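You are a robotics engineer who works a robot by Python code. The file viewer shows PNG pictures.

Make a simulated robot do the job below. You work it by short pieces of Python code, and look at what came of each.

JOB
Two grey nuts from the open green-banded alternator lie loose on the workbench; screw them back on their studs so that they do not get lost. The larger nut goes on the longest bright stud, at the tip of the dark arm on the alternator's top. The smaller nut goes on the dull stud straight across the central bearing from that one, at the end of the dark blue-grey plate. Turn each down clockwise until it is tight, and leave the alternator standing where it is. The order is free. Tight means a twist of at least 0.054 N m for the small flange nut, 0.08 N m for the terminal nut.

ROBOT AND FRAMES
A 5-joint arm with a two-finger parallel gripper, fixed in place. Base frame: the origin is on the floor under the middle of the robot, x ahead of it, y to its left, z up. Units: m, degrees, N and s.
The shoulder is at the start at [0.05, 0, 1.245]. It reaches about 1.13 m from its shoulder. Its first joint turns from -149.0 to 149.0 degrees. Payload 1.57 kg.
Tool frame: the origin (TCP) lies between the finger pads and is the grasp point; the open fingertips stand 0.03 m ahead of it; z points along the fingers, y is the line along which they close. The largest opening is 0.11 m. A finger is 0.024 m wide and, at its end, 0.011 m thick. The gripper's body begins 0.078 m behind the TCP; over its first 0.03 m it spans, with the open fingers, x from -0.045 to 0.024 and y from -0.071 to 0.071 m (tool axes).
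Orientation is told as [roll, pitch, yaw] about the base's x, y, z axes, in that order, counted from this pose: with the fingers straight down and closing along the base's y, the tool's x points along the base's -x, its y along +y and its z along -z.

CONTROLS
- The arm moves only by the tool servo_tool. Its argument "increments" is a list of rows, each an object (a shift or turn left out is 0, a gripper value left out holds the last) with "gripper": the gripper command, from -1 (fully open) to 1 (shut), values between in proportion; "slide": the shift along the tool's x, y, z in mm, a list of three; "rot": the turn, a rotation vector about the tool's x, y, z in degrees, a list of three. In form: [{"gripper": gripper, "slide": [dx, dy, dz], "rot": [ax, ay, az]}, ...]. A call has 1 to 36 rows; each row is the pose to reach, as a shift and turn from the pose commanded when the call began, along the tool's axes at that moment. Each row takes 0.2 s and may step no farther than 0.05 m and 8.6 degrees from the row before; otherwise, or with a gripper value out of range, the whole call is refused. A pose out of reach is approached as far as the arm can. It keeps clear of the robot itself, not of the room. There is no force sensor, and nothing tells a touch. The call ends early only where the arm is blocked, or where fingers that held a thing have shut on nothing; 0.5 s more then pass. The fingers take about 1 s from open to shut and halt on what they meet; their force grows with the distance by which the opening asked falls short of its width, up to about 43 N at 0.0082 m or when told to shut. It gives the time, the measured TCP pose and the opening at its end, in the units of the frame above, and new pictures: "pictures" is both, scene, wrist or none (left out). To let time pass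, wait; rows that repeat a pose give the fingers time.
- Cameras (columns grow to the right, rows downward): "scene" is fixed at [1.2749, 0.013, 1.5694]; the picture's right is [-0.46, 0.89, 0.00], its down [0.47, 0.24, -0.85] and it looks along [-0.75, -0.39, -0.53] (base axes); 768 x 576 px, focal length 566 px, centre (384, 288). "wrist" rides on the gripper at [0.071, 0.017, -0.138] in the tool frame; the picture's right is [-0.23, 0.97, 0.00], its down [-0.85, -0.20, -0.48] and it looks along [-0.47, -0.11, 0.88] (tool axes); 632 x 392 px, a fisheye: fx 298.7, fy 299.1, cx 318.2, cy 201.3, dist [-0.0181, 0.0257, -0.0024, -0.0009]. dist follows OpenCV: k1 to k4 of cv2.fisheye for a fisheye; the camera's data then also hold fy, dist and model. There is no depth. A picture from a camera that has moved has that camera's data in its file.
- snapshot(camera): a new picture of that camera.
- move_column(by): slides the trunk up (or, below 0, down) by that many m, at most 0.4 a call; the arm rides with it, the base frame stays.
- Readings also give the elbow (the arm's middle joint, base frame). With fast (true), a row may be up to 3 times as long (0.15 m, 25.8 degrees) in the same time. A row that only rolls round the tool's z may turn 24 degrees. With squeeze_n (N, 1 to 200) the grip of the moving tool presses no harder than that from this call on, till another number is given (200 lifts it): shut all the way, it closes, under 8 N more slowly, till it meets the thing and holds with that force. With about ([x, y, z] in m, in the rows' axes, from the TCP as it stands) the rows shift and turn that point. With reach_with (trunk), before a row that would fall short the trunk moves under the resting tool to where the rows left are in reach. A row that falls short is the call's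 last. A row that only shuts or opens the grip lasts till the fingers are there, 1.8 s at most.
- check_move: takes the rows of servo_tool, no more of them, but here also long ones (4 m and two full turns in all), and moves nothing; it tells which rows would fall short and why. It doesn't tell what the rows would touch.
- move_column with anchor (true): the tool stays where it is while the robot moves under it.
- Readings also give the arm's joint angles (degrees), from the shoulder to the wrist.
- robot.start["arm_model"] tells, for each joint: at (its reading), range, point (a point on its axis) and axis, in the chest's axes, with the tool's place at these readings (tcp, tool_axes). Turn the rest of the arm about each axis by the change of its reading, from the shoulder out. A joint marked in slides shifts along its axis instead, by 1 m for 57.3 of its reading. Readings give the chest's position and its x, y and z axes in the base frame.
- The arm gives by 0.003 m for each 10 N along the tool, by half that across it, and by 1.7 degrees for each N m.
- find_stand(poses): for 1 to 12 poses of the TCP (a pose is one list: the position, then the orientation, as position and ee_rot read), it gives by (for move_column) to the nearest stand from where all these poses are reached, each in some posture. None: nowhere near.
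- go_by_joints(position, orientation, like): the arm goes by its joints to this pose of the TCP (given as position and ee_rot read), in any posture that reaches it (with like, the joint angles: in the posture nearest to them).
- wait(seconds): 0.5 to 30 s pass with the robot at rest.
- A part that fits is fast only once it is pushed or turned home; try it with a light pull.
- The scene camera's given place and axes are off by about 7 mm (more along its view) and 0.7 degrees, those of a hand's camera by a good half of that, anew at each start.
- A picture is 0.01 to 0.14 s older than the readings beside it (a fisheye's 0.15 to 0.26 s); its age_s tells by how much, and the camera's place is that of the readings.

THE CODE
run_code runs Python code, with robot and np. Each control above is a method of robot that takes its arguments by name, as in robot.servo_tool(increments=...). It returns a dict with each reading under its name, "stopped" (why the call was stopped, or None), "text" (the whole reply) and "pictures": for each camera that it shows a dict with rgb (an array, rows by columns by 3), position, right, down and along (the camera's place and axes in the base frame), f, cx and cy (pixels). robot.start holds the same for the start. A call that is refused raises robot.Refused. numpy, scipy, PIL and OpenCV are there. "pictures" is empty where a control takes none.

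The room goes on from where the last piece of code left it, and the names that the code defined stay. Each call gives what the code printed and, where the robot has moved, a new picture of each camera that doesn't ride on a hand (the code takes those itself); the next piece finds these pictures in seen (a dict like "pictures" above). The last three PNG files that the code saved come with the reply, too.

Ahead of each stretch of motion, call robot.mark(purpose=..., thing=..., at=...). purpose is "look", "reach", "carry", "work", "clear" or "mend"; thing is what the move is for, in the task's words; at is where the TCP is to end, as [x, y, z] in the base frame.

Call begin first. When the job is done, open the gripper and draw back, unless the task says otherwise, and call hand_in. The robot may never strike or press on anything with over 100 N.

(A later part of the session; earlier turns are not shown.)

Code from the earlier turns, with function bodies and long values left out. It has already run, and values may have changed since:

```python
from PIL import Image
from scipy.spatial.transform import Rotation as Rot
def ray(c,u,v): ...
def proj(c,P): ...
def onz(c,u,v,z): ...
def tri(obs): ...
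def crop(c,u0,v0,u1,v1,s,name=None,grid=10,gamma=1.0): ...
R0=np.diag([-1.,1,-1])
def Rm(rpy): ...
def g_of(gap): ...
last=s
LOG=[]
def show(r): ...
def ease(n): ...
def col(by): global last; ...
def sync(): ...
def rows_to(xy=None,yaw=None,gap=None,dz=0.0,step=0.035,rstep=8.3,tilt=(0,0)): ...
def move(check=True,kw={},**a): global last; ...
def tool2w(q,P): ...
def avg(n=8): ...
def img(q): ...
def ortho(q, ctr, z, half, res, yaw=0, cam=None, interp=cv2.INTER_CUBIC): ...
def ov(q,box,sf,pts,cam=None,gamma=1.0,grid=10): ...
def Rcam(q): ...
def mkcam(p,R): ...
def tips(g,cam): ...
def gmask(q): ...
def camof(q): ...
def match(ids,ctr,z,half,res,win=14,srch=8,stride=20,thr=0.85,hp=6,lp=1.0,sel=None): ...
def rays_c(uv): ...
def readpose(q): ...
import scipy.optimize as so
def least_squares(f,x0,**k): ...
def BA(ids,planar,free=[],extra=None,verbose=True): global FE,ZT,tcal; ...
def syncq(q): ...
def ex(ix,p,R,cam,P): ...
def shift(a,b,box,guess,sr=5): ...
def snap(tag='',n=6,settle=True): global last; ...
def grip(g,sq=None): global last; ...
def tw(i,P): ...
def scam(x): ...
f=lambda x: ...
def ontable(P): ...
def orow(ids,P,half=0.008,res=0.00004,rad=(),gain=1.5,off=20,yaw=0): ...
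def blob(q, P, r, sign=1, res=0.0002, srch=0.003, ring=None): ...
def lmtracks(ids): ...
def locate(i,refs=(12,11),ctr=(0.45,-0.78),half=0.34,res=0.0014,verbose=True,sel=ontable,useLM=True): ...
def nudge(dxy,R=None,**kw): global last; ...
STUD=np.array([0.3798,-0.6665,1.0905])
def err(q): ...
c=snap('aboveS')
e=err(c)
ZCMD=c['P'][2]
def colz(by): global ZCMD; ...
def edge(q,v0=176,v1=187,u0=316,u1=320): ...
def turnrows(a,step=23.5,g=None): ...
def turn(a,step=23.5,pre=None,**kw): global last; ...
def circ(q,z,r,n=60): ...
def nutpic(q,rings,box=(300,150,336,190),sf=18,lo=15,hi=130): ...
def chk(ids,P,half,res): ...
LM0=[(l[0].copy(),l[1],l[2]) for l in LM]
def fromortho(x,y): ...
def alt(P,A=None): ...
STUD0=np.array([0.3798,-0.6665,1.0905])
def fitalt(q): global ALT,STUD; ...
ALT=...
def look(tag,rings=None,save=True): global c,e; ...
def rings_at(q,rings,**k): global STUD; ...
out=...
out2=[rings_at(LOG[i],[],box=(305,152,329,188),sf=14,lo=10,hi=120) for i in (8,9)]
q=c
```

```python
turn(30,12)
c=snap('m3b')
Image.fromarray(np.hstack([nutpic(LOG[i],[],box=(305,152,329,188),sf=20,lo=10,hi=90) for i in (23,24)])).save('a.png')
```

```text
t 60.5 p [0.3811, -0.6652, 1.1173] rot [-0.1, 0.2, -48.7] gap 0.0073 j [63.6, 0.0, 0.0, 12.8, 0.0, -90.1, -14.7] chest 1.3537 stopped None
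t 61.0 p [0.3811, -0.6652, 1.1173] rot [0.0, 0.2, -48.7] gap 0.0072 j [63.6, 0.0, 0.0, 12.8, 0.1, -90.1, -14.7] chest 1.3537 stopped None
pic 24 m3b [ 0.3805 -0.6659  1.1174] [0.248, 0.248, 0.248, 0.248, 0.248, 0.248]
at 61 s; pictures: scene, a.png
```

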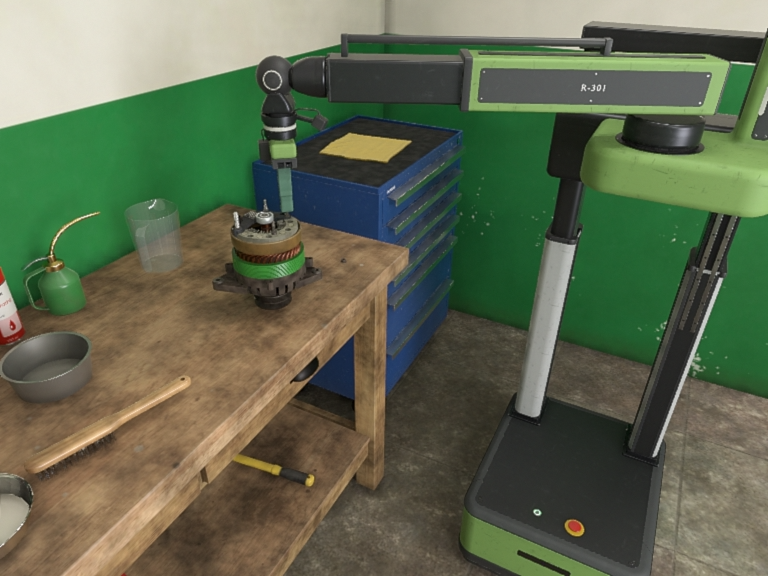

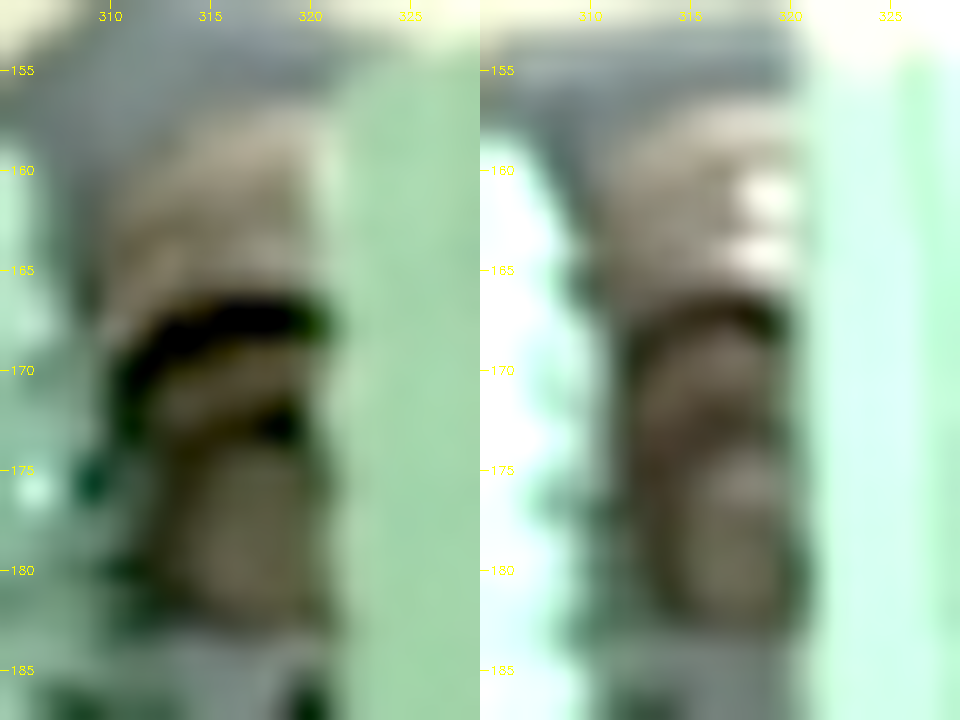

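```python
grip(1,22)
turn(30,8)
c=snap('m3c')
Image.fromarray(np.hstack([nutpic(LOG[i],[],box=(305,152,329,188),sf=20,lo=10,hi=90) for i in (24,25)])).save('a.png')
crop(c['scene'],260,190,310,235,18,'b.png',5,0.7)
def altscene(ids):
    for nm,box in (('earL',(212,274,232,294)),('earR',(308,254,326,280)),('foot',(253,296,293,312))):
        print(nm,[shift(LOG[13]['scene']['rgb'],LOG[i]['scene']['rgb'],box,(0,0))[0].tolist() for i in ids])
altscene([23,24,25])
```

```text
t 61.5 p [0.3811, -0.6652, 1.1173] rot [0.1, -0.1, -48.8] gap 0.0073 j [63.6, 0.0, 0.0, 12.8, 0.1, -90.1, -14.8] chest 1.3537 stopped None
t 63.1 p [0.3812, -0.6653, 1.1173] rot [0.2, 0.3, -78.8] gap 0.0073 j [63.7, 0.0, 0.0, 12.9, 0.2, -90.3, 15.1] chest 1.3537 stopped None
t 63.6 p [0.3812, -0.6651, 1.1174] rot [0.2, 0.3, -78.7] gap 0.0073 j [63.7, 0.0, 0.0, 12.9, 0.3, -90.2, 15.1] chest 1.3537 stopped None
pic 25 m3c [ 0.3806 -0.665   1.1173] [0.237, 0.237, 0.237, 0.237, 0.237, 0.237]
earL [[-0.28, -1.07], [-0.26, -0.93], [-0.27, -1.12]]
earR [[-0.04, 0.74], [-0.03, 0.68], [-0.03, 0.76]]
foot [[0.02, 0.02], [0.02, 0.01], [0.02, 0.02]]
at 64 s; pictures: scene, a.png, b.png
```

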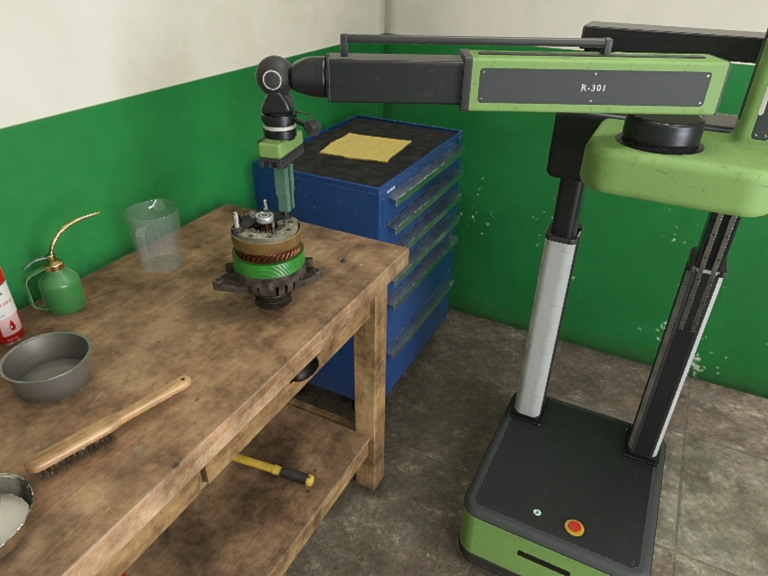

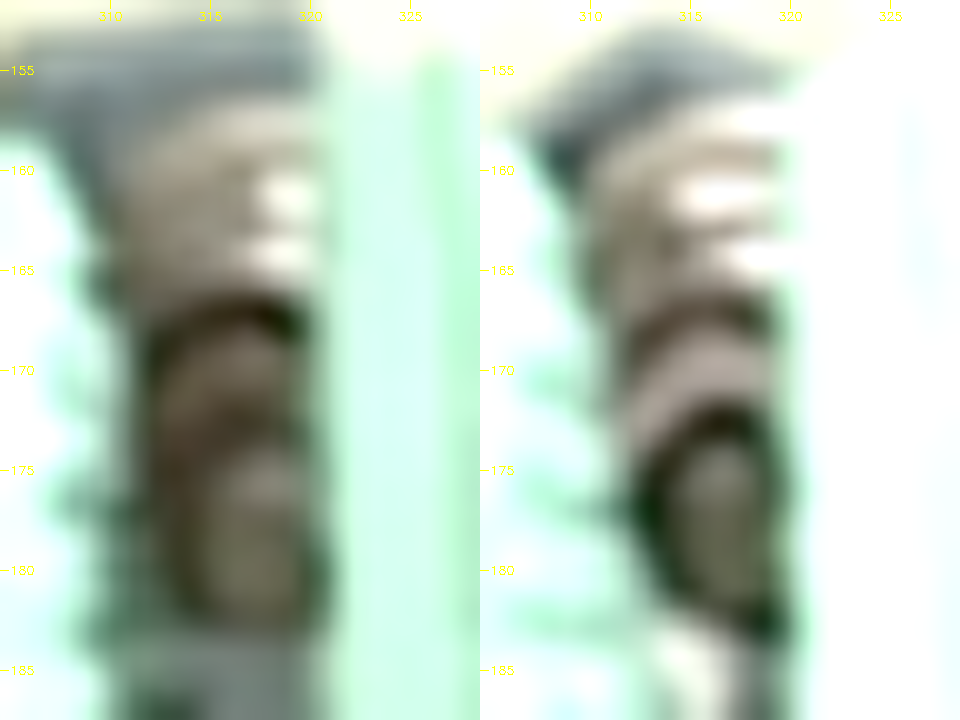

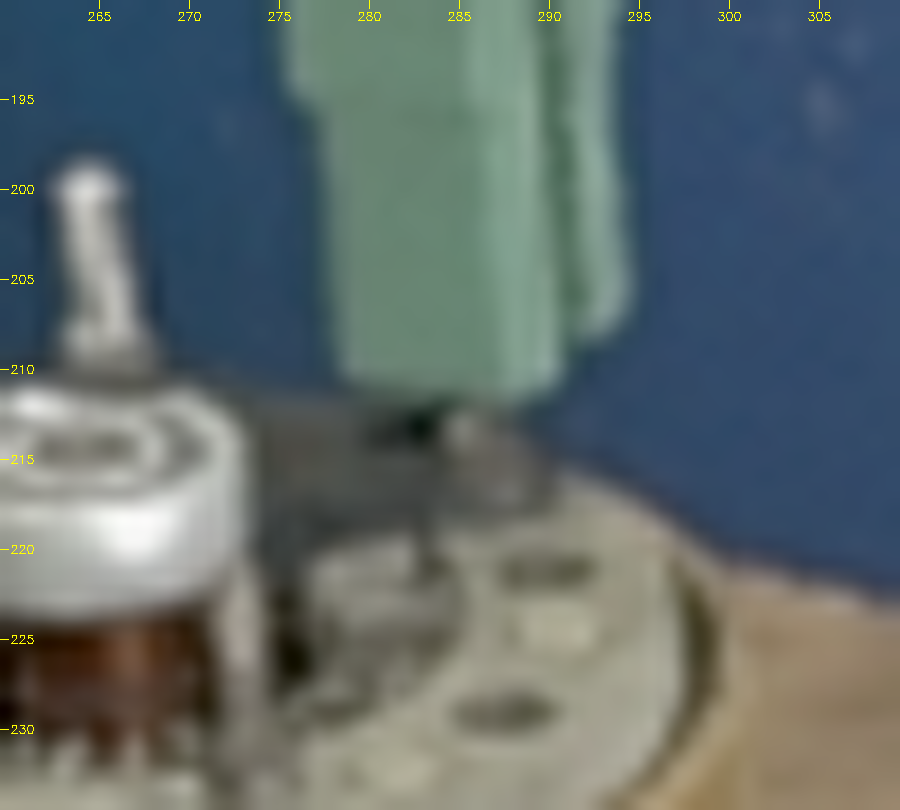

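```python
turn(40,10)
c=snap('m3d')
turn(40,10)
c=snap('m3e')
Image.fromarray(np.hstack([nutpic(LOG[i],[],box=(305,152,329,188),sf=18,lo=10,hi=110) for i in (25,26,27)])).save('a.png')
Image.fromarray(np.hstack([crop(LOG[i]['scene'],270,195,305,230,18,None,5,0.7) for i in (26,27)])).save('b.png')
altscene([25,26,27])
```

```text
t 65.2 p [0.3813, -0.6649, 1.1173] rot [0.1, 0.1, -119.0] gap 0.0073 j [63.6, 0.0, 0.0, 12.8, 0.1, -90.0, 55.4] chest 1.3537 stopped None
t 65.7 p [0.3813, -0.6649, 1.1173] rot [0.1, 0.0, -119.1] gap 0.0073 j [63.6, 0.0, 0.0, 12.8, 0.0, -90.0, 55.6] chest 1.3537 stopped None
pic 26 m3d [ 0.3813 -0.6658  1.1173] [0.228, 0.228, 0.228, 0.228, 0.228, 0.228]
t 67.3 p [0.3811, -0.665, 1.1173] rot [-0.3, 0.2, -159.0] gap 0.0073 j [63.7, 0.0, 0.0, 12.9, 0.3, -90.2, 95.3] chest 1.3537 stopped None
t 67.8 p [0.3811, -0.6651, 1.1173] rot [-0.3, 0.3, -159.2] gap 0.0073 j [63.7, 0.0, 0.0, 12.8, 0.3, -90.2, 95.5] chest 1.3537 stopped None
pic 27 m3e [ 0.3805 -0.665   1.1168] [0.22, 0.22, 0.22, 0.22, 0.22, 0.22]
earL [[-0.27, -1.12], [-0.28, -1.19], [-0.26, -1.17]]
earR [[-0.03, 0.76], [-0.1, 0.79], [-0.08, 0.81]]
foot [[0.02, 0.02], [0.05, 0.02], [0.05, 0.03]]
at 68 s; pictures: scene, a.png, b.png
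```

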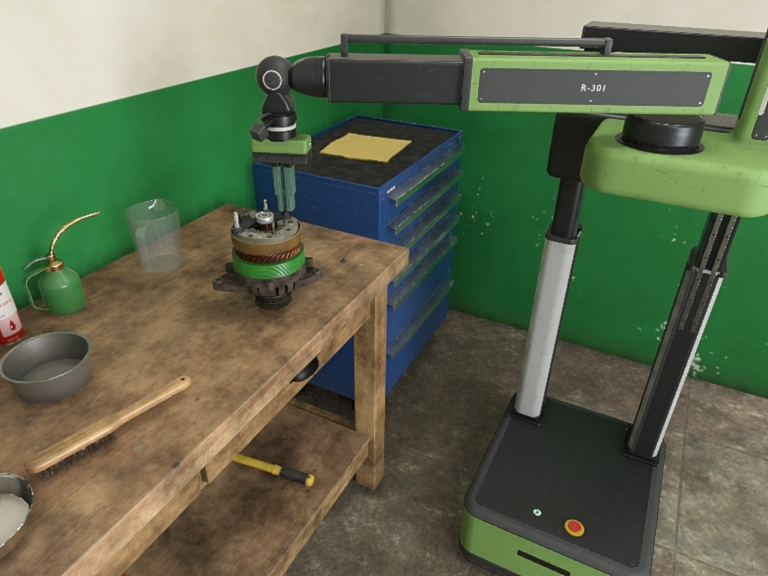

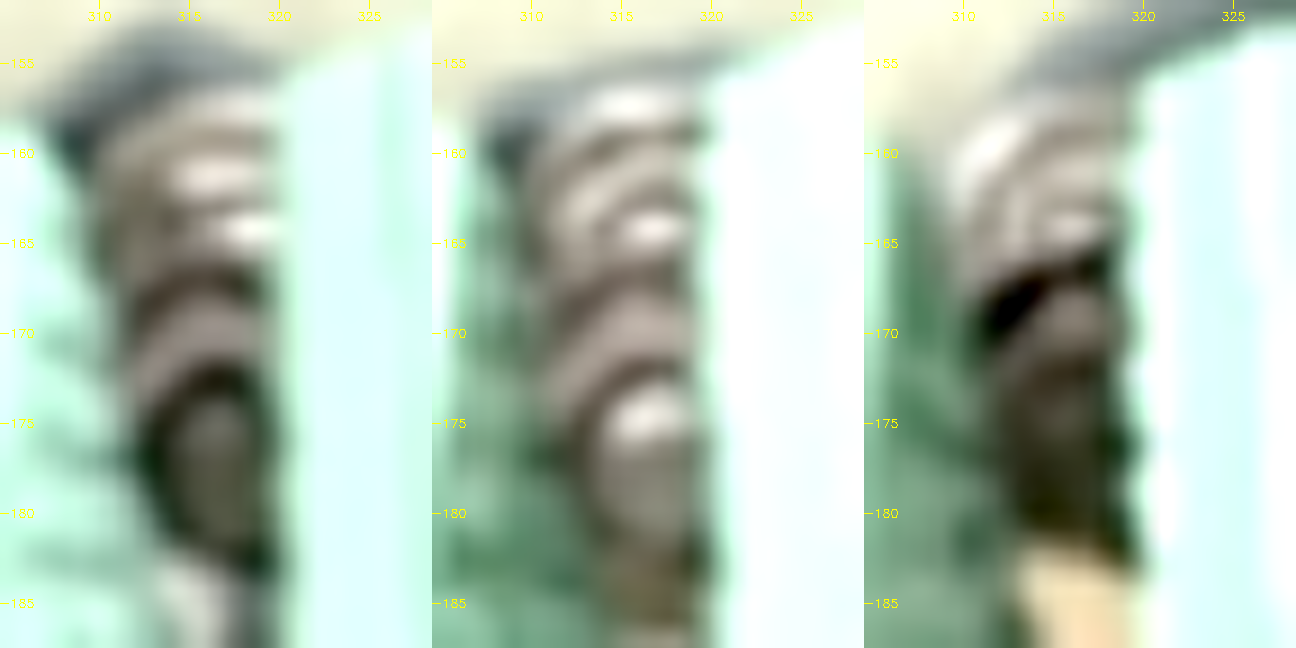

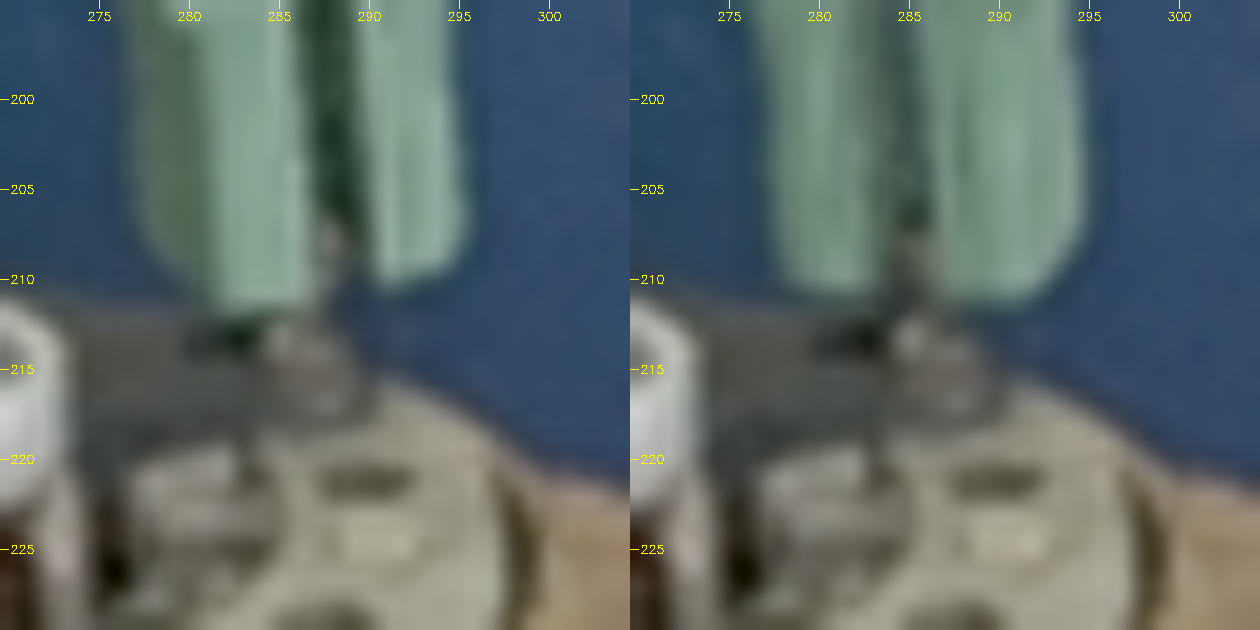

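```python
turn(70,15)
look('t3',rings=[(1.0905,.002),(1.085,.0056),(1.0713,.0055)])
grip(g_of(0.016))
look('o3',rings=[(1.0905,.002),(1.085,.0056),(1.0713,.0055)])
def cmp(ids,z=1.0905,rad=[.002]):
    out=[]
    for i in ids:
        P=alt(STUD0,LOG[i].get('alt',ALT));P[2]=z
        y=Rot.from_matrix(LOG[i]['R']@R0.T).as_euler('xyz',degrees=True)[2]
        out.append(orow([i],P,0.011,0.00005,rad,gain=3,off=10,yaw=y))
    return np.hstack(out)
Image.fromarray(np.vstack([cmp([18,22,29]),cmp([18,22,29],1.085,[.0056])])).save('a.png')
```

```text
t 69.6 p [0.3812, -0.6649, 1.1172] rot [-0.3, -0.5, 131.2] gap 0.0073 j [63.6, 0.0, 0.0, 12.9, 0.1, -90.4, 165.2] chest 1.3536 stopped None
t 70.1 p [0.3812, -0.6649, 1.1172] rot [-0.2, -0.2, 131.2] gap 0.0073 j [63.6, 0.0, 0.0, 12.9, 0.1, -90.4, 165.1] chest 1.3535 stopped None
pic 28 t3 [ 0.3808 -0.6643  1.1166] [0.227, 0.227, 0.227, 0.227, 0.227, 0.227]
loc [ 0.3808 -0.6649  1.1169] [ -0.19  -0.31 131.22] n 93 med 0.06 LM []
alternator [-0.12  0.24 -2.65] n 5 res 0.18
stud - nut bottom (mm) [-0.15  0.75  7.85] in tool [-0.7  -0.4  -7.84]
z meas - z cmd (mm) -0.07 chest tilt [-0.0001, 0.0001, 1.0]
t 70.6 p [0.3807, -0.6664, 1.1167] rot [-0.2, -0.2, 131.2] gap 0.0163 j [63.6, 0.0, 0.0, 12.9, 0.1, -90.4, 165.1] chest 1.3554 stopped None
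t 71.1 p [0.3805, -0.6664, 1.1167] rot [-0.2, -0.2, 131.2] gap 0.0163 j [63.6, 0.0, 0.0, 12.9, 0.1, -90.4, 165.1] chest 1.3554 stopped None
pic 29 o3 [ 0.3805 -0.6659  1.117 ] [0.249, 0.249, 0.249, 0.249, 0.249, 0.249]
loc [ 0.3805 -0.6658  1.1177] [ -0.2   -0.27 131.25] n 92 med 0.06 LM []
alternator [-0.23  0.31 -2.68] n 5 res 0.17
stud - nut bottom (mm) [-0.02  1.72  7.  ] in tool [-1.34 -1.14 -6.99]
z meas - z cmd (mm) 0.78 chest tilt [-0.0001, 0.0, 1.0]
at 71 s; pictures: scene, t3.png, o3.png, a.png
```

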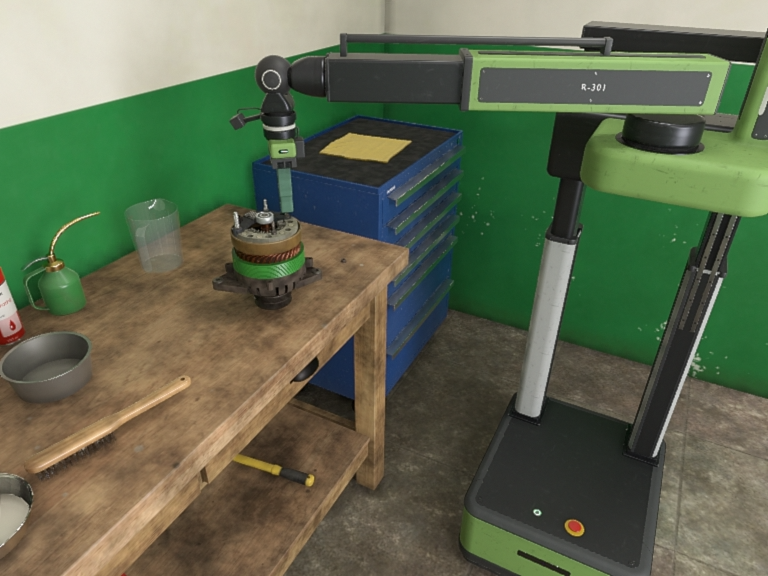

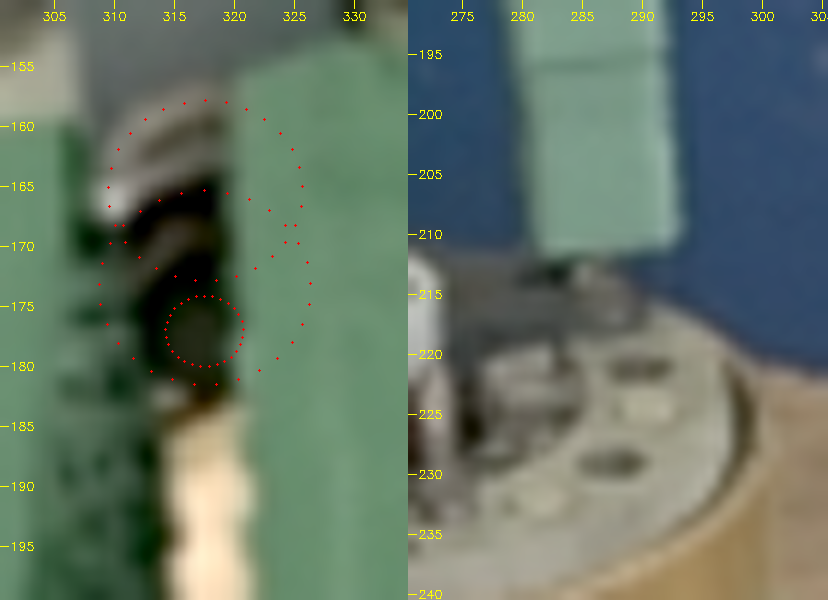

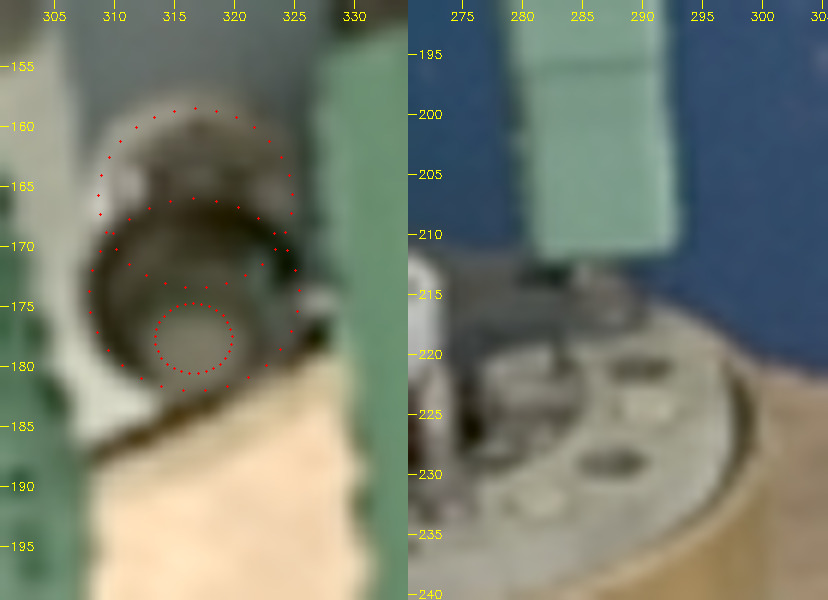

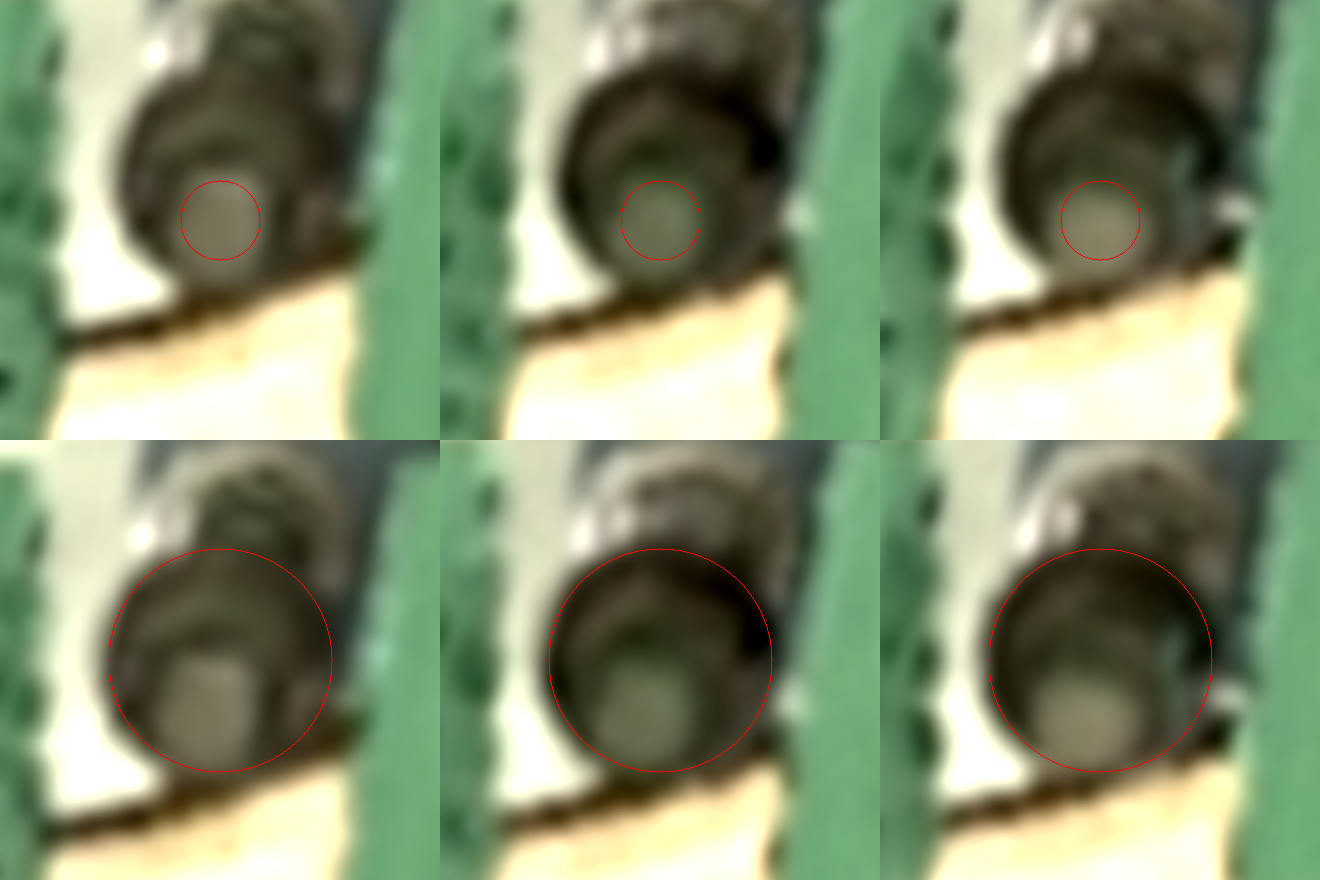

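```python
RG=[(1.0905,.002),(1.085,.0056),(1.0713,.0055)]
turn(-300)
nudge(np.array([0.0001,0.0011]))
colz(-0.0004)
look('b4',RG,False);v=[c['view']]
grip(1,22)
turn(300,20)
look('t4',RG,False);v.append(c['view'])
grip(g_of(0.016))
look('o4',RG,False);v.append(c['view'])
Image.fromarray(np.hstack([v[0],v[1][:,:408],v[2][:,:408]])).save('b.png')
Image.fromarray(cmp([22,29,len(LOG)-1],1.085,[.0056])).save('a.png')
```

```text
t 74.5 p [0.3809, -0.6647, 1.1166] rot [0.3, 0.1, 70.9] gap 0.0163 j [63.5, 0.0, 0.0, 12.8, -0.2, -90.1, -134.6] chest 1.3554 stopped None
t 75.2 p [0.3808, -0.6647, 1.119] rot [0.3, 0.2, 70.8] gap 0.0163 j [63.5, 0.0, 0.0, 12.8, -0.2, -90.1, -134.5] chest 1.3554 stopped None
t 75.8 p [0.3808, -0.6649, 1.116] rot [0.3, 0.2, 70.8] gap 0.0163 j [63.5, 0.0, 0.0, 12.8, -0.2, -90.1, -134.5] chest 1.3543 stopped None
t 76.3 p [0.3807, -0.6649, 1.116] rot [0.3, 0.2, 70.8] gap 0.0163 j [63.5, 0.0, 0.0, 12.8, -0.2, -90.1, -134.5] chest 1.3543 stopped None
pic 30 b4 [ 0.3808 -0.6642  1.1163] [0.251, 0.251, 0.251, 0.251, 0.251, 0.251]
loc [ 0.3801 -0.6636  1.1165] [ 0.22  0.05 71.05] n 256 med 0.06 LM []
alternator [-0.09  0.3  -2.67] n 4 res 0.11
stud - nut bottom (mm) [ 0.62 -0.32  8.22] in tool [ 0.11 -0.66 -8.22]
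z meas - z cmd (mm) -0.03 chest tilt [-0.0002, 0.0, 1.0]
t 77.3 p [0.3815, -0.6648, 1.1164] rot [0.3, 0.1, 70.9] gap 0.0075 j [63.5, 0.0, 0.0, 12.8, -0.1, -90.1, -134.6] chest 1.3543 stopped None
t 81.1 p [0.3809, -0.6649, 1.116] rot [0.0, -0.2, 131.1] gap 0.0075 j [63.6, 0.0, 0.0, 12.8, 0.0, -90.2, 165.4] chest 1.3543 stopped None
t 81.6 p [0.3809, -0.665, 1.1162] rot [-0.1, -0.3, 131.1] gap 0.0075 j [63.6, 0.0, 0.0, 12.8, 0.0, -90.2, 165.3] chest 1.3542 stopped None
pic 31 t4 [ 0.3809 -0.6645  1.1164] [0.228, 0.228, 0.228, 0.228, 0.228, 0.228]
loc [ 0.3807 -0.6651  1.1166] [ -0.07  -0.28 131.06] n 94 med 0.07 LM []
alternator [-0.04  0.04 -2.52] n 5 res 0.11
stud - nut bottom (mm) [-0.    0.68  8.12] in tool [-0.55 -0.45 -8.11]
z meas - z cmd (mm) 0.07 chest tilt [0.0003, -0.0007, 1.0]
t 82.3 p [0.3809, -0.6654, 1.116] rot [-0.1, -0.3, 131.0] gap 0.0161 j [63.6, 0.0, 0.0, 12.9, 0.0, -90.3, 165.4] chest 1.3537 stopped None
t 82.8 p [0.3807, -0.665, 1.1161] rot [-0.1, -0.2, 131.1] gap 0.0161 j [63.6, 0.0, 0.0, 12.8, 0.0, -90.3, 165.3] chest 1.3552 stopped None
pic 32 o4 [ 0.3807 -0.6645  1.1163] [0.25, 0.25, 0.25, 0.25, 0.25, 0.25]
loc [ 0.3804 -0.665   1.1167] [ -0.08  -0.23 131.04] n 92 med 0.06 LM []
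alternator [-0.13  0.13 -2.47] n 5 res 0.14
stud - nut bottom (mm) [0.2  0.64 8.05] in tool [-0.38 -0.59 -8.05]
z meas - z cmd (mm) 0.13 chest tilt [-0.0002, 0.0, 1.0]
at 83 s; pictures: scene, b.png, a.png
```

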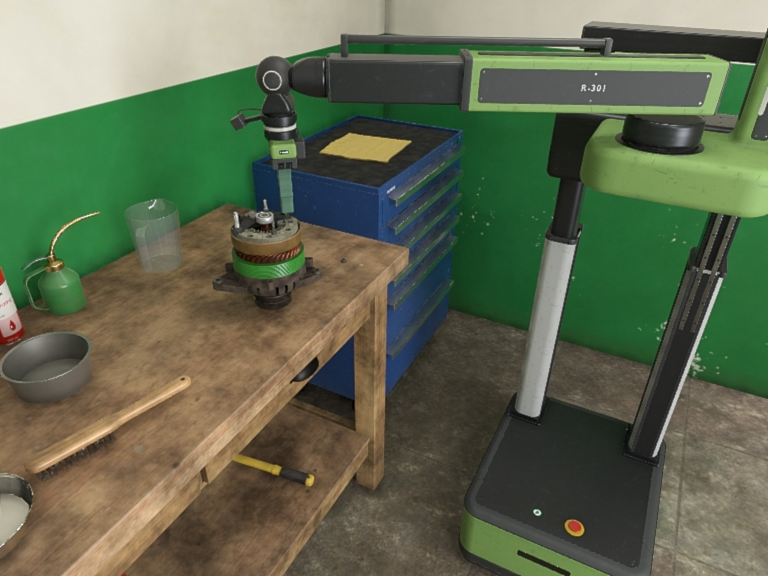

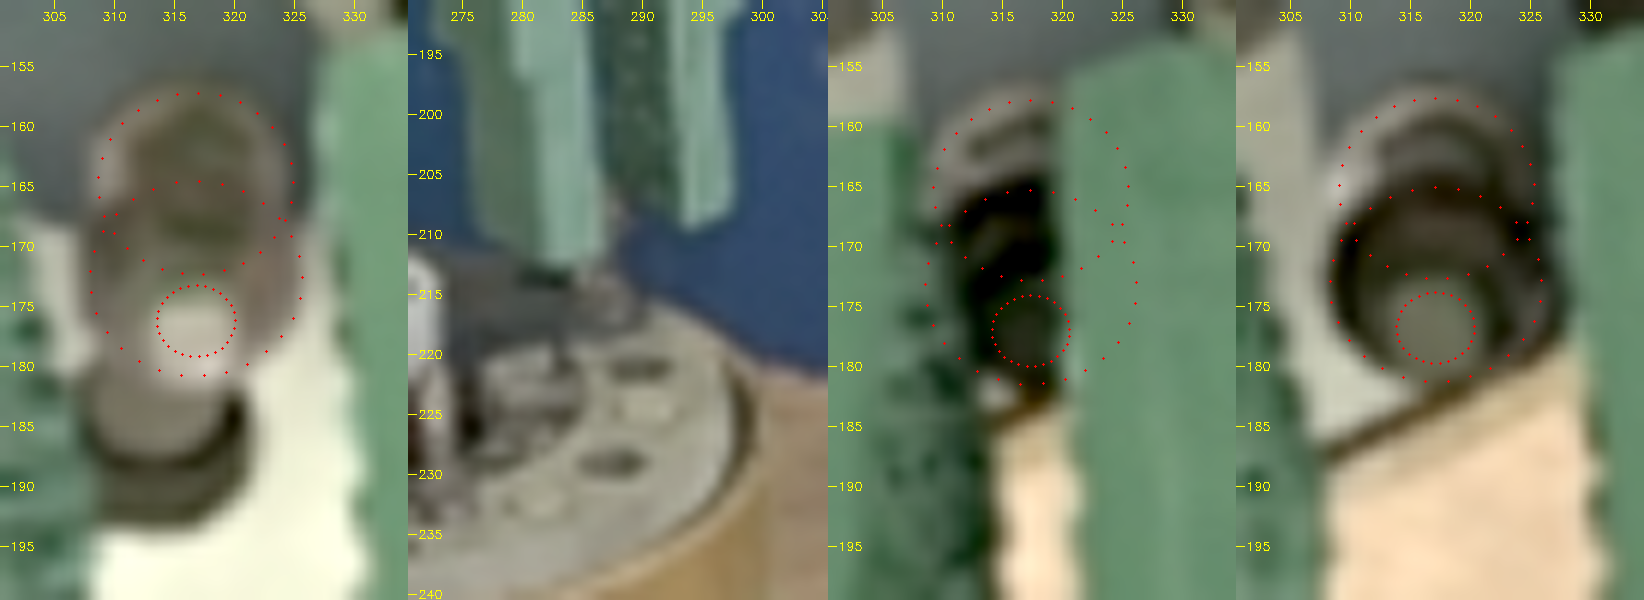

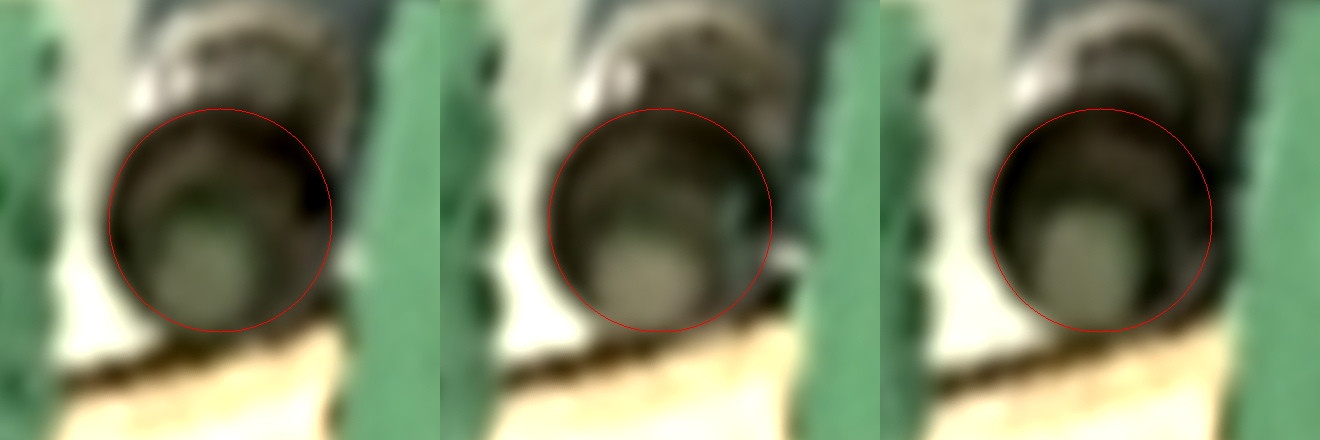

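```python
from scipy.ndimage import map_coordinates
def flange(q,z0=1.085,r0=0.0058,angs=None,fixr=None,show_=False):
    P=alt(STUD0,q.get('alt',ALT));g=img(q).mean(2);R=q['R']
    rt=R[:,1]*[1,1,0];fw=-R[:,0]*[1,1,0]
    pts=[]
    for a in np.radians(angs):
        d=np.cos(a)*rt+np.sin(a)*fw;rr=np.linspace(r0-.0018,r0+.0018,73)
        uv=proj(q['cam'],np.array([P[0],P[1],z0])+rr[:,None]*d)
        pr=map_coordinates(g,[uv[:,1],uv[:,0]],order=3);gr=np.gradient(pr);k=gr.argmax()
        w=(gr-gr[k]*.5).clip(0);r=(w*rr).sum()/w.sum();pts.append((r*np.cos(a),r*np.sin(a),gr[k]))
    pts=np.array(pts)*[1000,1000,1];w=pts[:,2]/pts[:,2].max()
    o=so.least_squares(lambda x:w*(np.hypot(pts[:,0]-x[0],pts[:,1]-x[1])-(fixr or x[2])),[0,0,5.8])
    return o.x.round(2),np.abs(o.fun).mean().round(2)
for i in (18,22,29,32):
    print(i,flange(LOG[i],angs=range(118,230,4)),flange(LOG[i],angs=range(118,230,4),fixr=5.7),flange(LOG[i],angs=range(118,200,4),fixr=5.7))
for i in (19,30):
    print(i,flange(LOG[i],angs=list(range(135,195,4))+list(range(10,65,4))),flange(LOG[i],angs=list(range(135,195,4))+list(range(10,65,4)),fixr=5.7))
for i in range(13,33): print(i,LOG[i]['tag'],LOG[i]['P'].round(4),LOG[i]['gap'],LOG[i]['j'])
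Image.fromarray(np.hstack([crop(LOG[i]['scene'],277,198,299,222,20,None,5,0.7) for i in (12,19,30)])).save('b.png')
```

```text
18 (array([0.06, 0.3 , 6.15]), np.float64(0.04)) (array([-0.46,  0.36,  5.8 ]), np.float64(0.06)) (array([-0.39,  0.49,  5.8 ]), np.float64(0.03))
22 (array([0.39, 0.2 , 6.42]), np.float64(0.04)) (array([-0.42,  0.27,  5.8 ]), np.float64(0.08)) (array([-0.34,  0.46,  5.8 ]), np.float64(0.02))
29 (array([0.02, 0.1 , 6.08]), np.float64(0.05)) (array([-0.41,  0.13,  5.8 ]), np.float64(0.06)) (array([-0.37,  0.22,  5.8 ]), np.float64(0.05))
32 (array([ 0.5 , -0.13,  6.32]), np.float64(0.03)) (array([-0.19, -0.06,  5.8 ]), np.float64(0.06)) (array([-0.13,  0.09,  5.8 ]), np.float64(0.02))
code49:11: RuntimeWarning: invalid value encountered in scalar divide
  w=(gr-gr[k]*.5).clip(0);r=(w*rr).sum()/w.sum();pts.append((r*np.cos(a),r*np.sin(a),gr[k]))
Traceback (most recent call last):
  File "code49", line 18, in <module>
    print(i,flange(LOG[i],angs=list(range(135,195,4))+list(range(10,65,4))),flange(LOG[i],angs=list(range(135,195,4))+list(range(10,65,4)),fixr=5.7))
            ~~~~~~^^^^^^^^^^^^^^^^^^^^^^^^^^^^^^^^^^^^^^^^^^^^^^^^^^^^^^^^^
  File "code49", line 13, in flange
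    o=so.least_squares(lambda x:w*(np.hypot(pts[:,0]-x[0],pts[:,1]-x[1])-(fixr or x[2])),[0,0,5.8])
ValueError: Residuals are not finite in the initial point.
at 83 s; pictures: none, as the robot has not moved
```

```python
import io,contextlib
J7=lambda: last['joint angles'][6]
JC=165.0
def stroke(end,feed,sq=22,opengap=0.016,pic=True):
    # open hand winds back 300 deg, grips, feeds, turns to joint angle `end`, opens
    global JC
    with contextlib.redirect_stdout(io.StringIO()) as buf:
        try:
            turn(-300);JC-=300
            g0=grip(1,sq)['finger_gap']
            if feed: colz(-feed)
            turn(end-JC,21);JC=end;g1=last['finger_gap'];tl=last['chest axes'][2];jj=last['joint angles']
            grip(g_of(opengap))
            if pic: look('s',None,False)
        except Exception as ex_:
            err_=ex_;raise RuntimeError(buf.getvalue())
    print('gap',g0,'->',g1,'tilt',tl[:2],'j',jj[4:],end=' ')
    if pic: print('pic',len(LOG)-1,'alt',ALT.round(2),'err',(e*1000).round(2),'dz',round((c['P'][2]-ZCMD)*1000,2))
    else: print()
    return g0,g1
def zflange(q,z):
    for _ in range(3):
        x,r=flange(q,z,angs=range(122,226,4),fixr=6.15);z+=x[1]/0.41/1000
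    return round(z,4),x[0],r
print([zflange(LOG[i],1.085) for i in (18,22,29,32)])
v=[]
for end in (150,165):
    stroke(end,0);v.append(c['view'][:,:408]);print(zflange(c,1.084))
Image.fromarray(np.hstack(v)).save('a.png')
```

```text
[(np.float64(1.0858), np.float64(0.18), np.float64(0.04)), (np.float64(1.0856), np.float64(0.19), np.float64(0.04)), (np.float64(1.0852), np.float64(0.13), np.float64(0.05)), (np.float64(1.0848), np.float64(0.28), np.float64(0.03))]
gap 0.0075 -> 0.0076 tilt [0.0002, -0.0005] j [-0.1, -90.5, 150.3] pic 33 alt [-0.11 -0.32 -4.09] err [-0.06  0.93  8.1 ] dz 0.08
(np.float64(1.0864), np.float64(0.39), np.float64(0.26))
gap 0.0075 -> 0.0076 tilt [0.0001, 0.0] j [0.0, -90.1, 165.3] pic 34 alt [-0.    0.   -4.04] err [0.9  1.66 8.29] dz -0.11
(np.float64(1.0834), np.float64(0.18), np.float64(0.03))
at 101 s; pictures: scene, a.png
```

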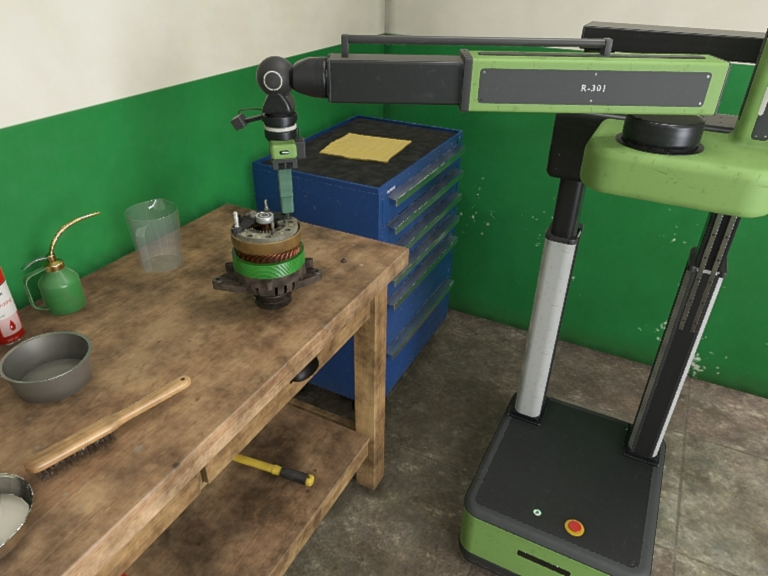

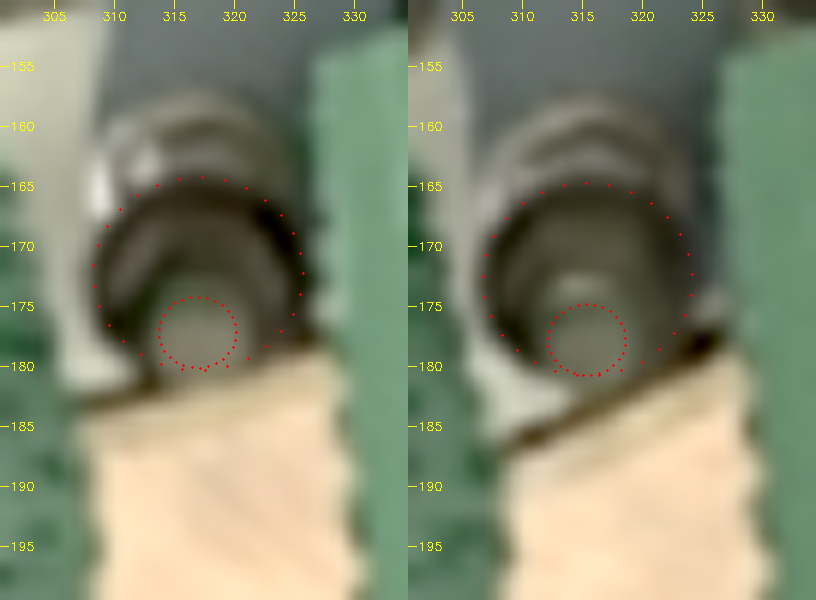

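```python
v=[]
for k in range(2):
    g=stroke(150,0.00065,pic=False)
    if max(g)>0.0079: break
    g=stroke(165,0.0007);v.append(c['view'][:,:408]);print(zflange(c,c['P'][2]-.0335))
    if max(g)>0.0079 or np.hypot(*e[:2])>0.003: break
if v: Image.fromarray(np.hstack(v)).save('a.png')
```

```text
gap 0.0077 -> 0.0079 tilt [-0.0002, 0.0] j [-0.1, -90.2, 150.5] 
gap 0.0077 -> 0.0076 tilt [-0.0001, 0.0001] j [0.0, -90.3, 165.4] pic 35 alt [-0.23 -0.01 -3.51] err [0.32 0.41 9.32] dz 0.21
(np.float64(1.0836), np.float64(0.21), np.float64(0.04))
gap 0.0071 -> 0.008 tilt [-0.0002, 0.0001] j [-0.1, -90.3, 150.4]
at 129 s; pictures: scene, a.png
```

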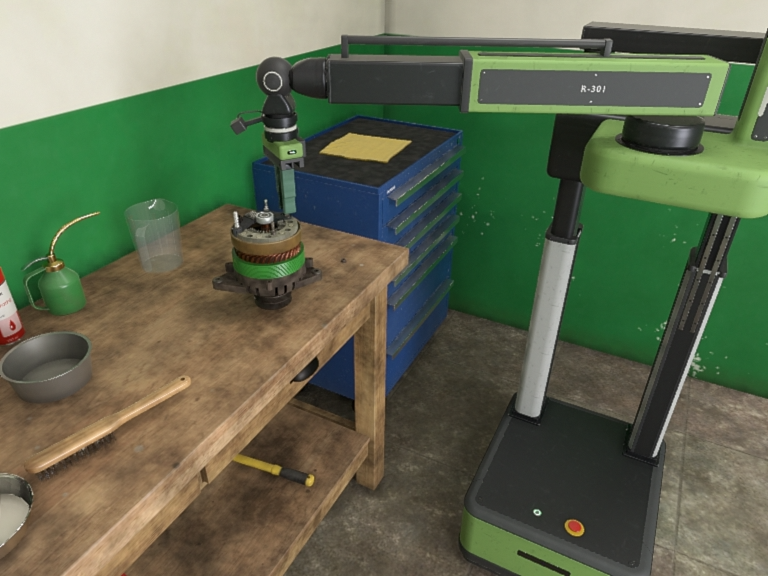

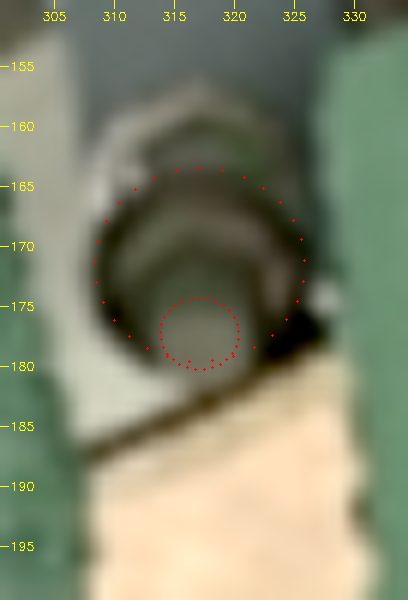

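```python
look('o9',None,False)
def world(ids,z,gain=3.5,half=0.009):
    out=[]
    for i in ids:
        P=alt(STUD0,LOG[i].get('alt',ALT));P[2]=z
        out.append(orow([i],P,half,half/160,[],gain=gain,off=10,yaw=131+LOG[i].get('alt',ALT)[2]))
    return np.hstack(out)
Image.fromarray(np.vstack([world([18,22,29,32],1.087),world([33,34,35,36],1.087)])).save('a.png')
def vgap(q):
    g=img(q).mean(2);G=img(q)[...,1]-img(q)[...,0];out=[]
    for sg in (-1,1):
        ys=np.linspace(0.010,0.034,241);acc=0
        for z in np.linspace(-0.03,-0.005,12):
            uv=proj(tcal,np.c_[np.full(241,.012),sg*ys,np.full(241,z)])
            acc=acc+map_coordinates(G,[uv[:,1],uv[:,0]],order=3)
        gr=-np.gradient(acc);w=(gr-gr.max()*.4).clip(0);out.append((w*ys).sum()/w.sum())
    return sum(out)*1000
for i in (9,10,13,16,17,18,19,20,21,22,23,24,25,26,27,28,29,31,32): print(i,LOG[i]['gap'],round(vgap(LOG[i]),2))
```

```text
t 129.3 p [0.3796, -0.6632, 1.114] rot [-0.1, -0.2, 146.0] gap 0.016 j [63.5, 0.0, 0.0, 12.8, -0.1, -90.3, 150.5] chest 1.3528 stopped None
pic 36 o9 [ 0.3801 -0.6628  1.1148] [0.227, 0.227, 0.227, 0.227, 0.227, 0.227]
loc [ 0.3807 -0.6638  1.1152] [ -0.07  -0.26 145.98] n 49 med 0.09 LM []
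alternator [-0.25  0.   -3.73] n 4 res 0.16
stud - nut bottom (mm) [0.28 0.43 9.5 ] in tool [-0.05 -0.53 -9.5 ]
z meas - z cmd (mm) 0.68 chest tilt [-0.0002, 0.0, 1.0]
9 0.0069 37.89
10 0.0069 37.85
13 0.0069 37.69
16 0.0069 37.59
17 0.0069 37.94
18 0.0161 46.68
19 0.0161 46.68
20 0.0073 38.21
21 0.0074 38.27
22 0.0154 46.07
23 0.0084 39.22
24 0.0072 38.72
25 0.0073 38.19
26 0.0073 38.03
27 0.0073 38.01
28 0.0073 38.12
29 0.0163 46.77
31 0.0075 38.08
32 0.0161 46.89
at 129 s; pictures: scene, a.png
```

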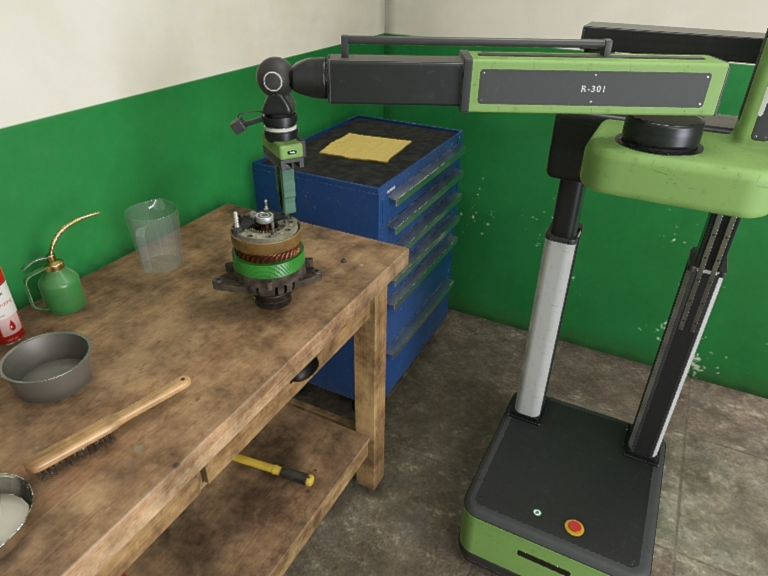

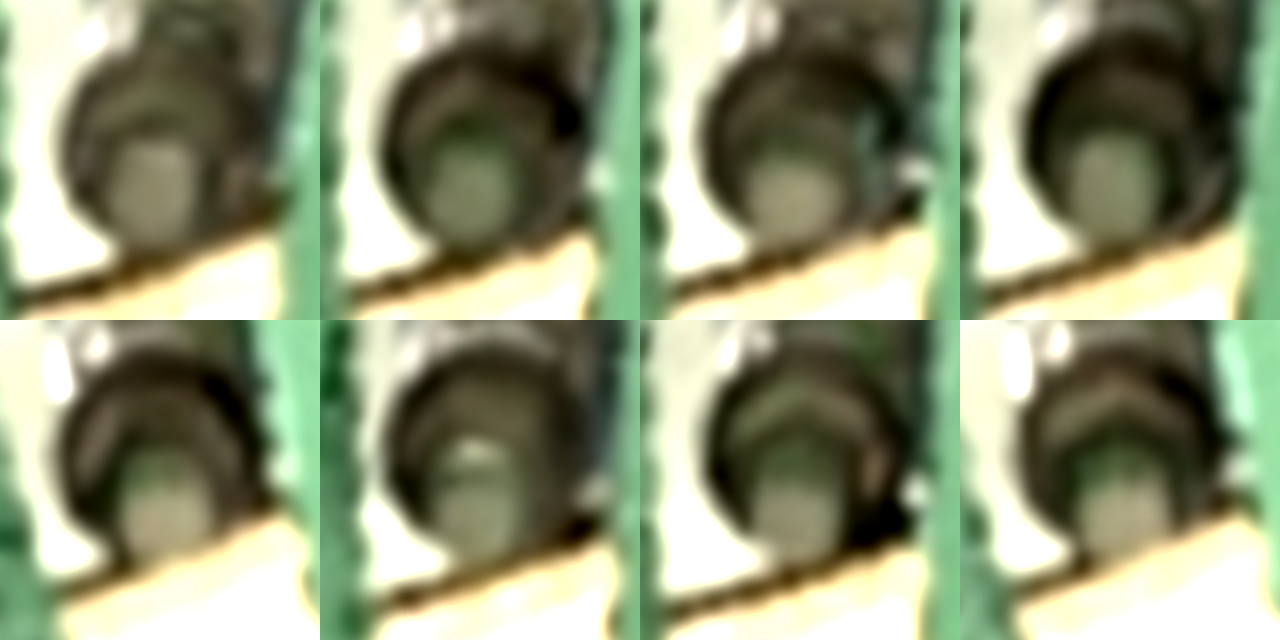

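```python
robot.mark(purpose='work',thing='small flange nut: final tightening',at=[0.3807,-0.664,1.115])
turn(-45);JC-=45
grip(1,200)
look('f0',None,False);print(vgap(c))
turn(20,7);JC+=20
look('f1',None,False);print(vgap(c))
turn(25,7);JC+=25
look('f2',None,False);print(vgap(c))
grip(g_of(0.02))
look('f3',None,False)
n=len(LOG)-1
Image.fromarray(world([35,36,n-1,n],1.087)).save('a.png')
```

```text
t 130.3 p [0.3813, -0.6638, 1.1141] rot [0.0, -0.3, -169.0] gap 0.016 j [63.4, 0.0, 0.0, 12.8, -0.3, -90.1, 105.6] chest 1.3528 stopped None
t 130.9 p [0.3812, -0.6638, 1.114] rot [0.0, -0.3, -169.0] gap 0.0071 j [63.4, 0.0, 0.0, 12.8, -0.3, -90.1, 105.6] chest 1.3528 stopped None
t 131.4 p [0.3812, -0.6639, 1.114] rot [-0.1, -0.3, -169.0] gap 0.0071 j [63.4, 0.0, 0.0, 12.8, -0.2, -90.1, 105.6] chest 1.3528 stopped None
pic 37 f0 [ 0.3805 -0.664   1.1145] [0.252, 0.252, 0.252, 0.252, 0.252, 0.252]
loc [ 0.3816 -0.6638  1.1146] [  -0.08   -0.24 -168.95] n 5 med 0.22 LM []
alternator [-0.6   0.04 -3.39] n 4 res 0.21
stud - nut bottom (mm) [-1.08  0.23 10.1 ] in tool [ -1.06  -0.45 -10.09]
z meas - z cmd (mm) 0.09 chest tilt [-0.0001, 0.0, 1.0]
37.7979722695727
t 132.7 p [0.3821, -0.663, 1.1149] rot [-0.6, -0.1, 171.7] gap 0.0075 j [63.5, 0.0, 0.0, 12.8, 0.3, -90.6, 124.7] chest 1.3528 stopped None
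t 133.2 p [0.3821, -0.6629, 1.1149] rot [-0.2, -0.2, 171.4] gap 0.0075 j [63.4, 0.0, 0.0, 12.8, -0.1, -90.3, 125.2] chest 1.3528 stopped None
pic 38 f1 [ 0.3814 -0.6624  1.1152] [0.227, 0.227, 0.227, 0.227, 0.227, 0.227]
loc [ 0.382  -0.662   1.1147] [ -0.24  -0.2  171.4 ] n 9 med 0.1 LM []
alternator [-0.35 -0.04 -6.02] n 3 res 0.22
stud - nut bottom (mm) [-0.25  0.44 10.  ] in tool [ -0.35  -0.44 -10.  ]
z meas - z cmd (mm) 0.18 chest tilt [0.0001, 0.0001, 1.0]
38.586275976461984
t 134.6 p [0.3806, -0.6637, 1.1148] rot [0.1, -0.4, 146.3] gap 0.0075 j [63.4, 0.0, 0.0, 12.8, -0.2, -90.2, 150.3] chest 1.3529 stopped None
t 135.1 p [0.3807, -0.6635, 1.1147] rot [0.0, -0.2, 146.1] gap 0.0075 j [63.4, 0.0, 0.0, 12.8, -0.2, -90.1, 150.5] chest 1.3528 stopped None
pic 39 f2 [ 0.381  -0.6629  1.1151] [0.219, 0.219, 0.219, 0.219, 0.219, 0.219]
loc [ 0.3811 -0.6637  1.1154] [  0.09  -0.25 146.07] n 51 med 0.09 LM []
alternator [-0.34 -0.03 -3.87] n 4 res 0.16
stud - nut bottom (mm) [-0.11  0.45  9.33] in tool [-0.38 -0.29 -9.33]
z meas - z cmd (mm) 0.85 chest tilt [-0.0003, 0.0, 1.0]
38.57750624147054
t 135.6 p [0.3805, -0.6635, 1.1146] rot [0.0, -0.2, 146.1] gap 0.0194 j [63.4, 0.0, 0.0, 12.8, -0.2, -90.1, 150.5] chest 1.3528 stopped None
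t 136.1 p [0.3805, -0.6636, 1.1147] rot [0.0, -0.2, 146.1] gap 0.0194 j [63.4, 0.0, 0.0, 12.8, -0.2, -90.1, 150.5] chest 1.3528 stopped None
pic 40 f3 [ 0.3807 -0.663   1.1151] [0.242, 0.242, 0.242, 0.242, 0.242, 0.242]
loc [ 0.381  -0.6638  1.1153] [  0.1   -0.24 146.05] n 49 med 0.08 LM []
alternator [-0.21 -0.11 -3.93] n 4 res 0.16
stud - nut bottom (mm) [0.1  0.55 9.44] in tool [-0.26 -0.5  -9.44]
z meas - z cmd (mm) 0.74 chest tilt [-0.0002, 0.0, 1.0]
at 136 s; pictures: scene, a.png
```

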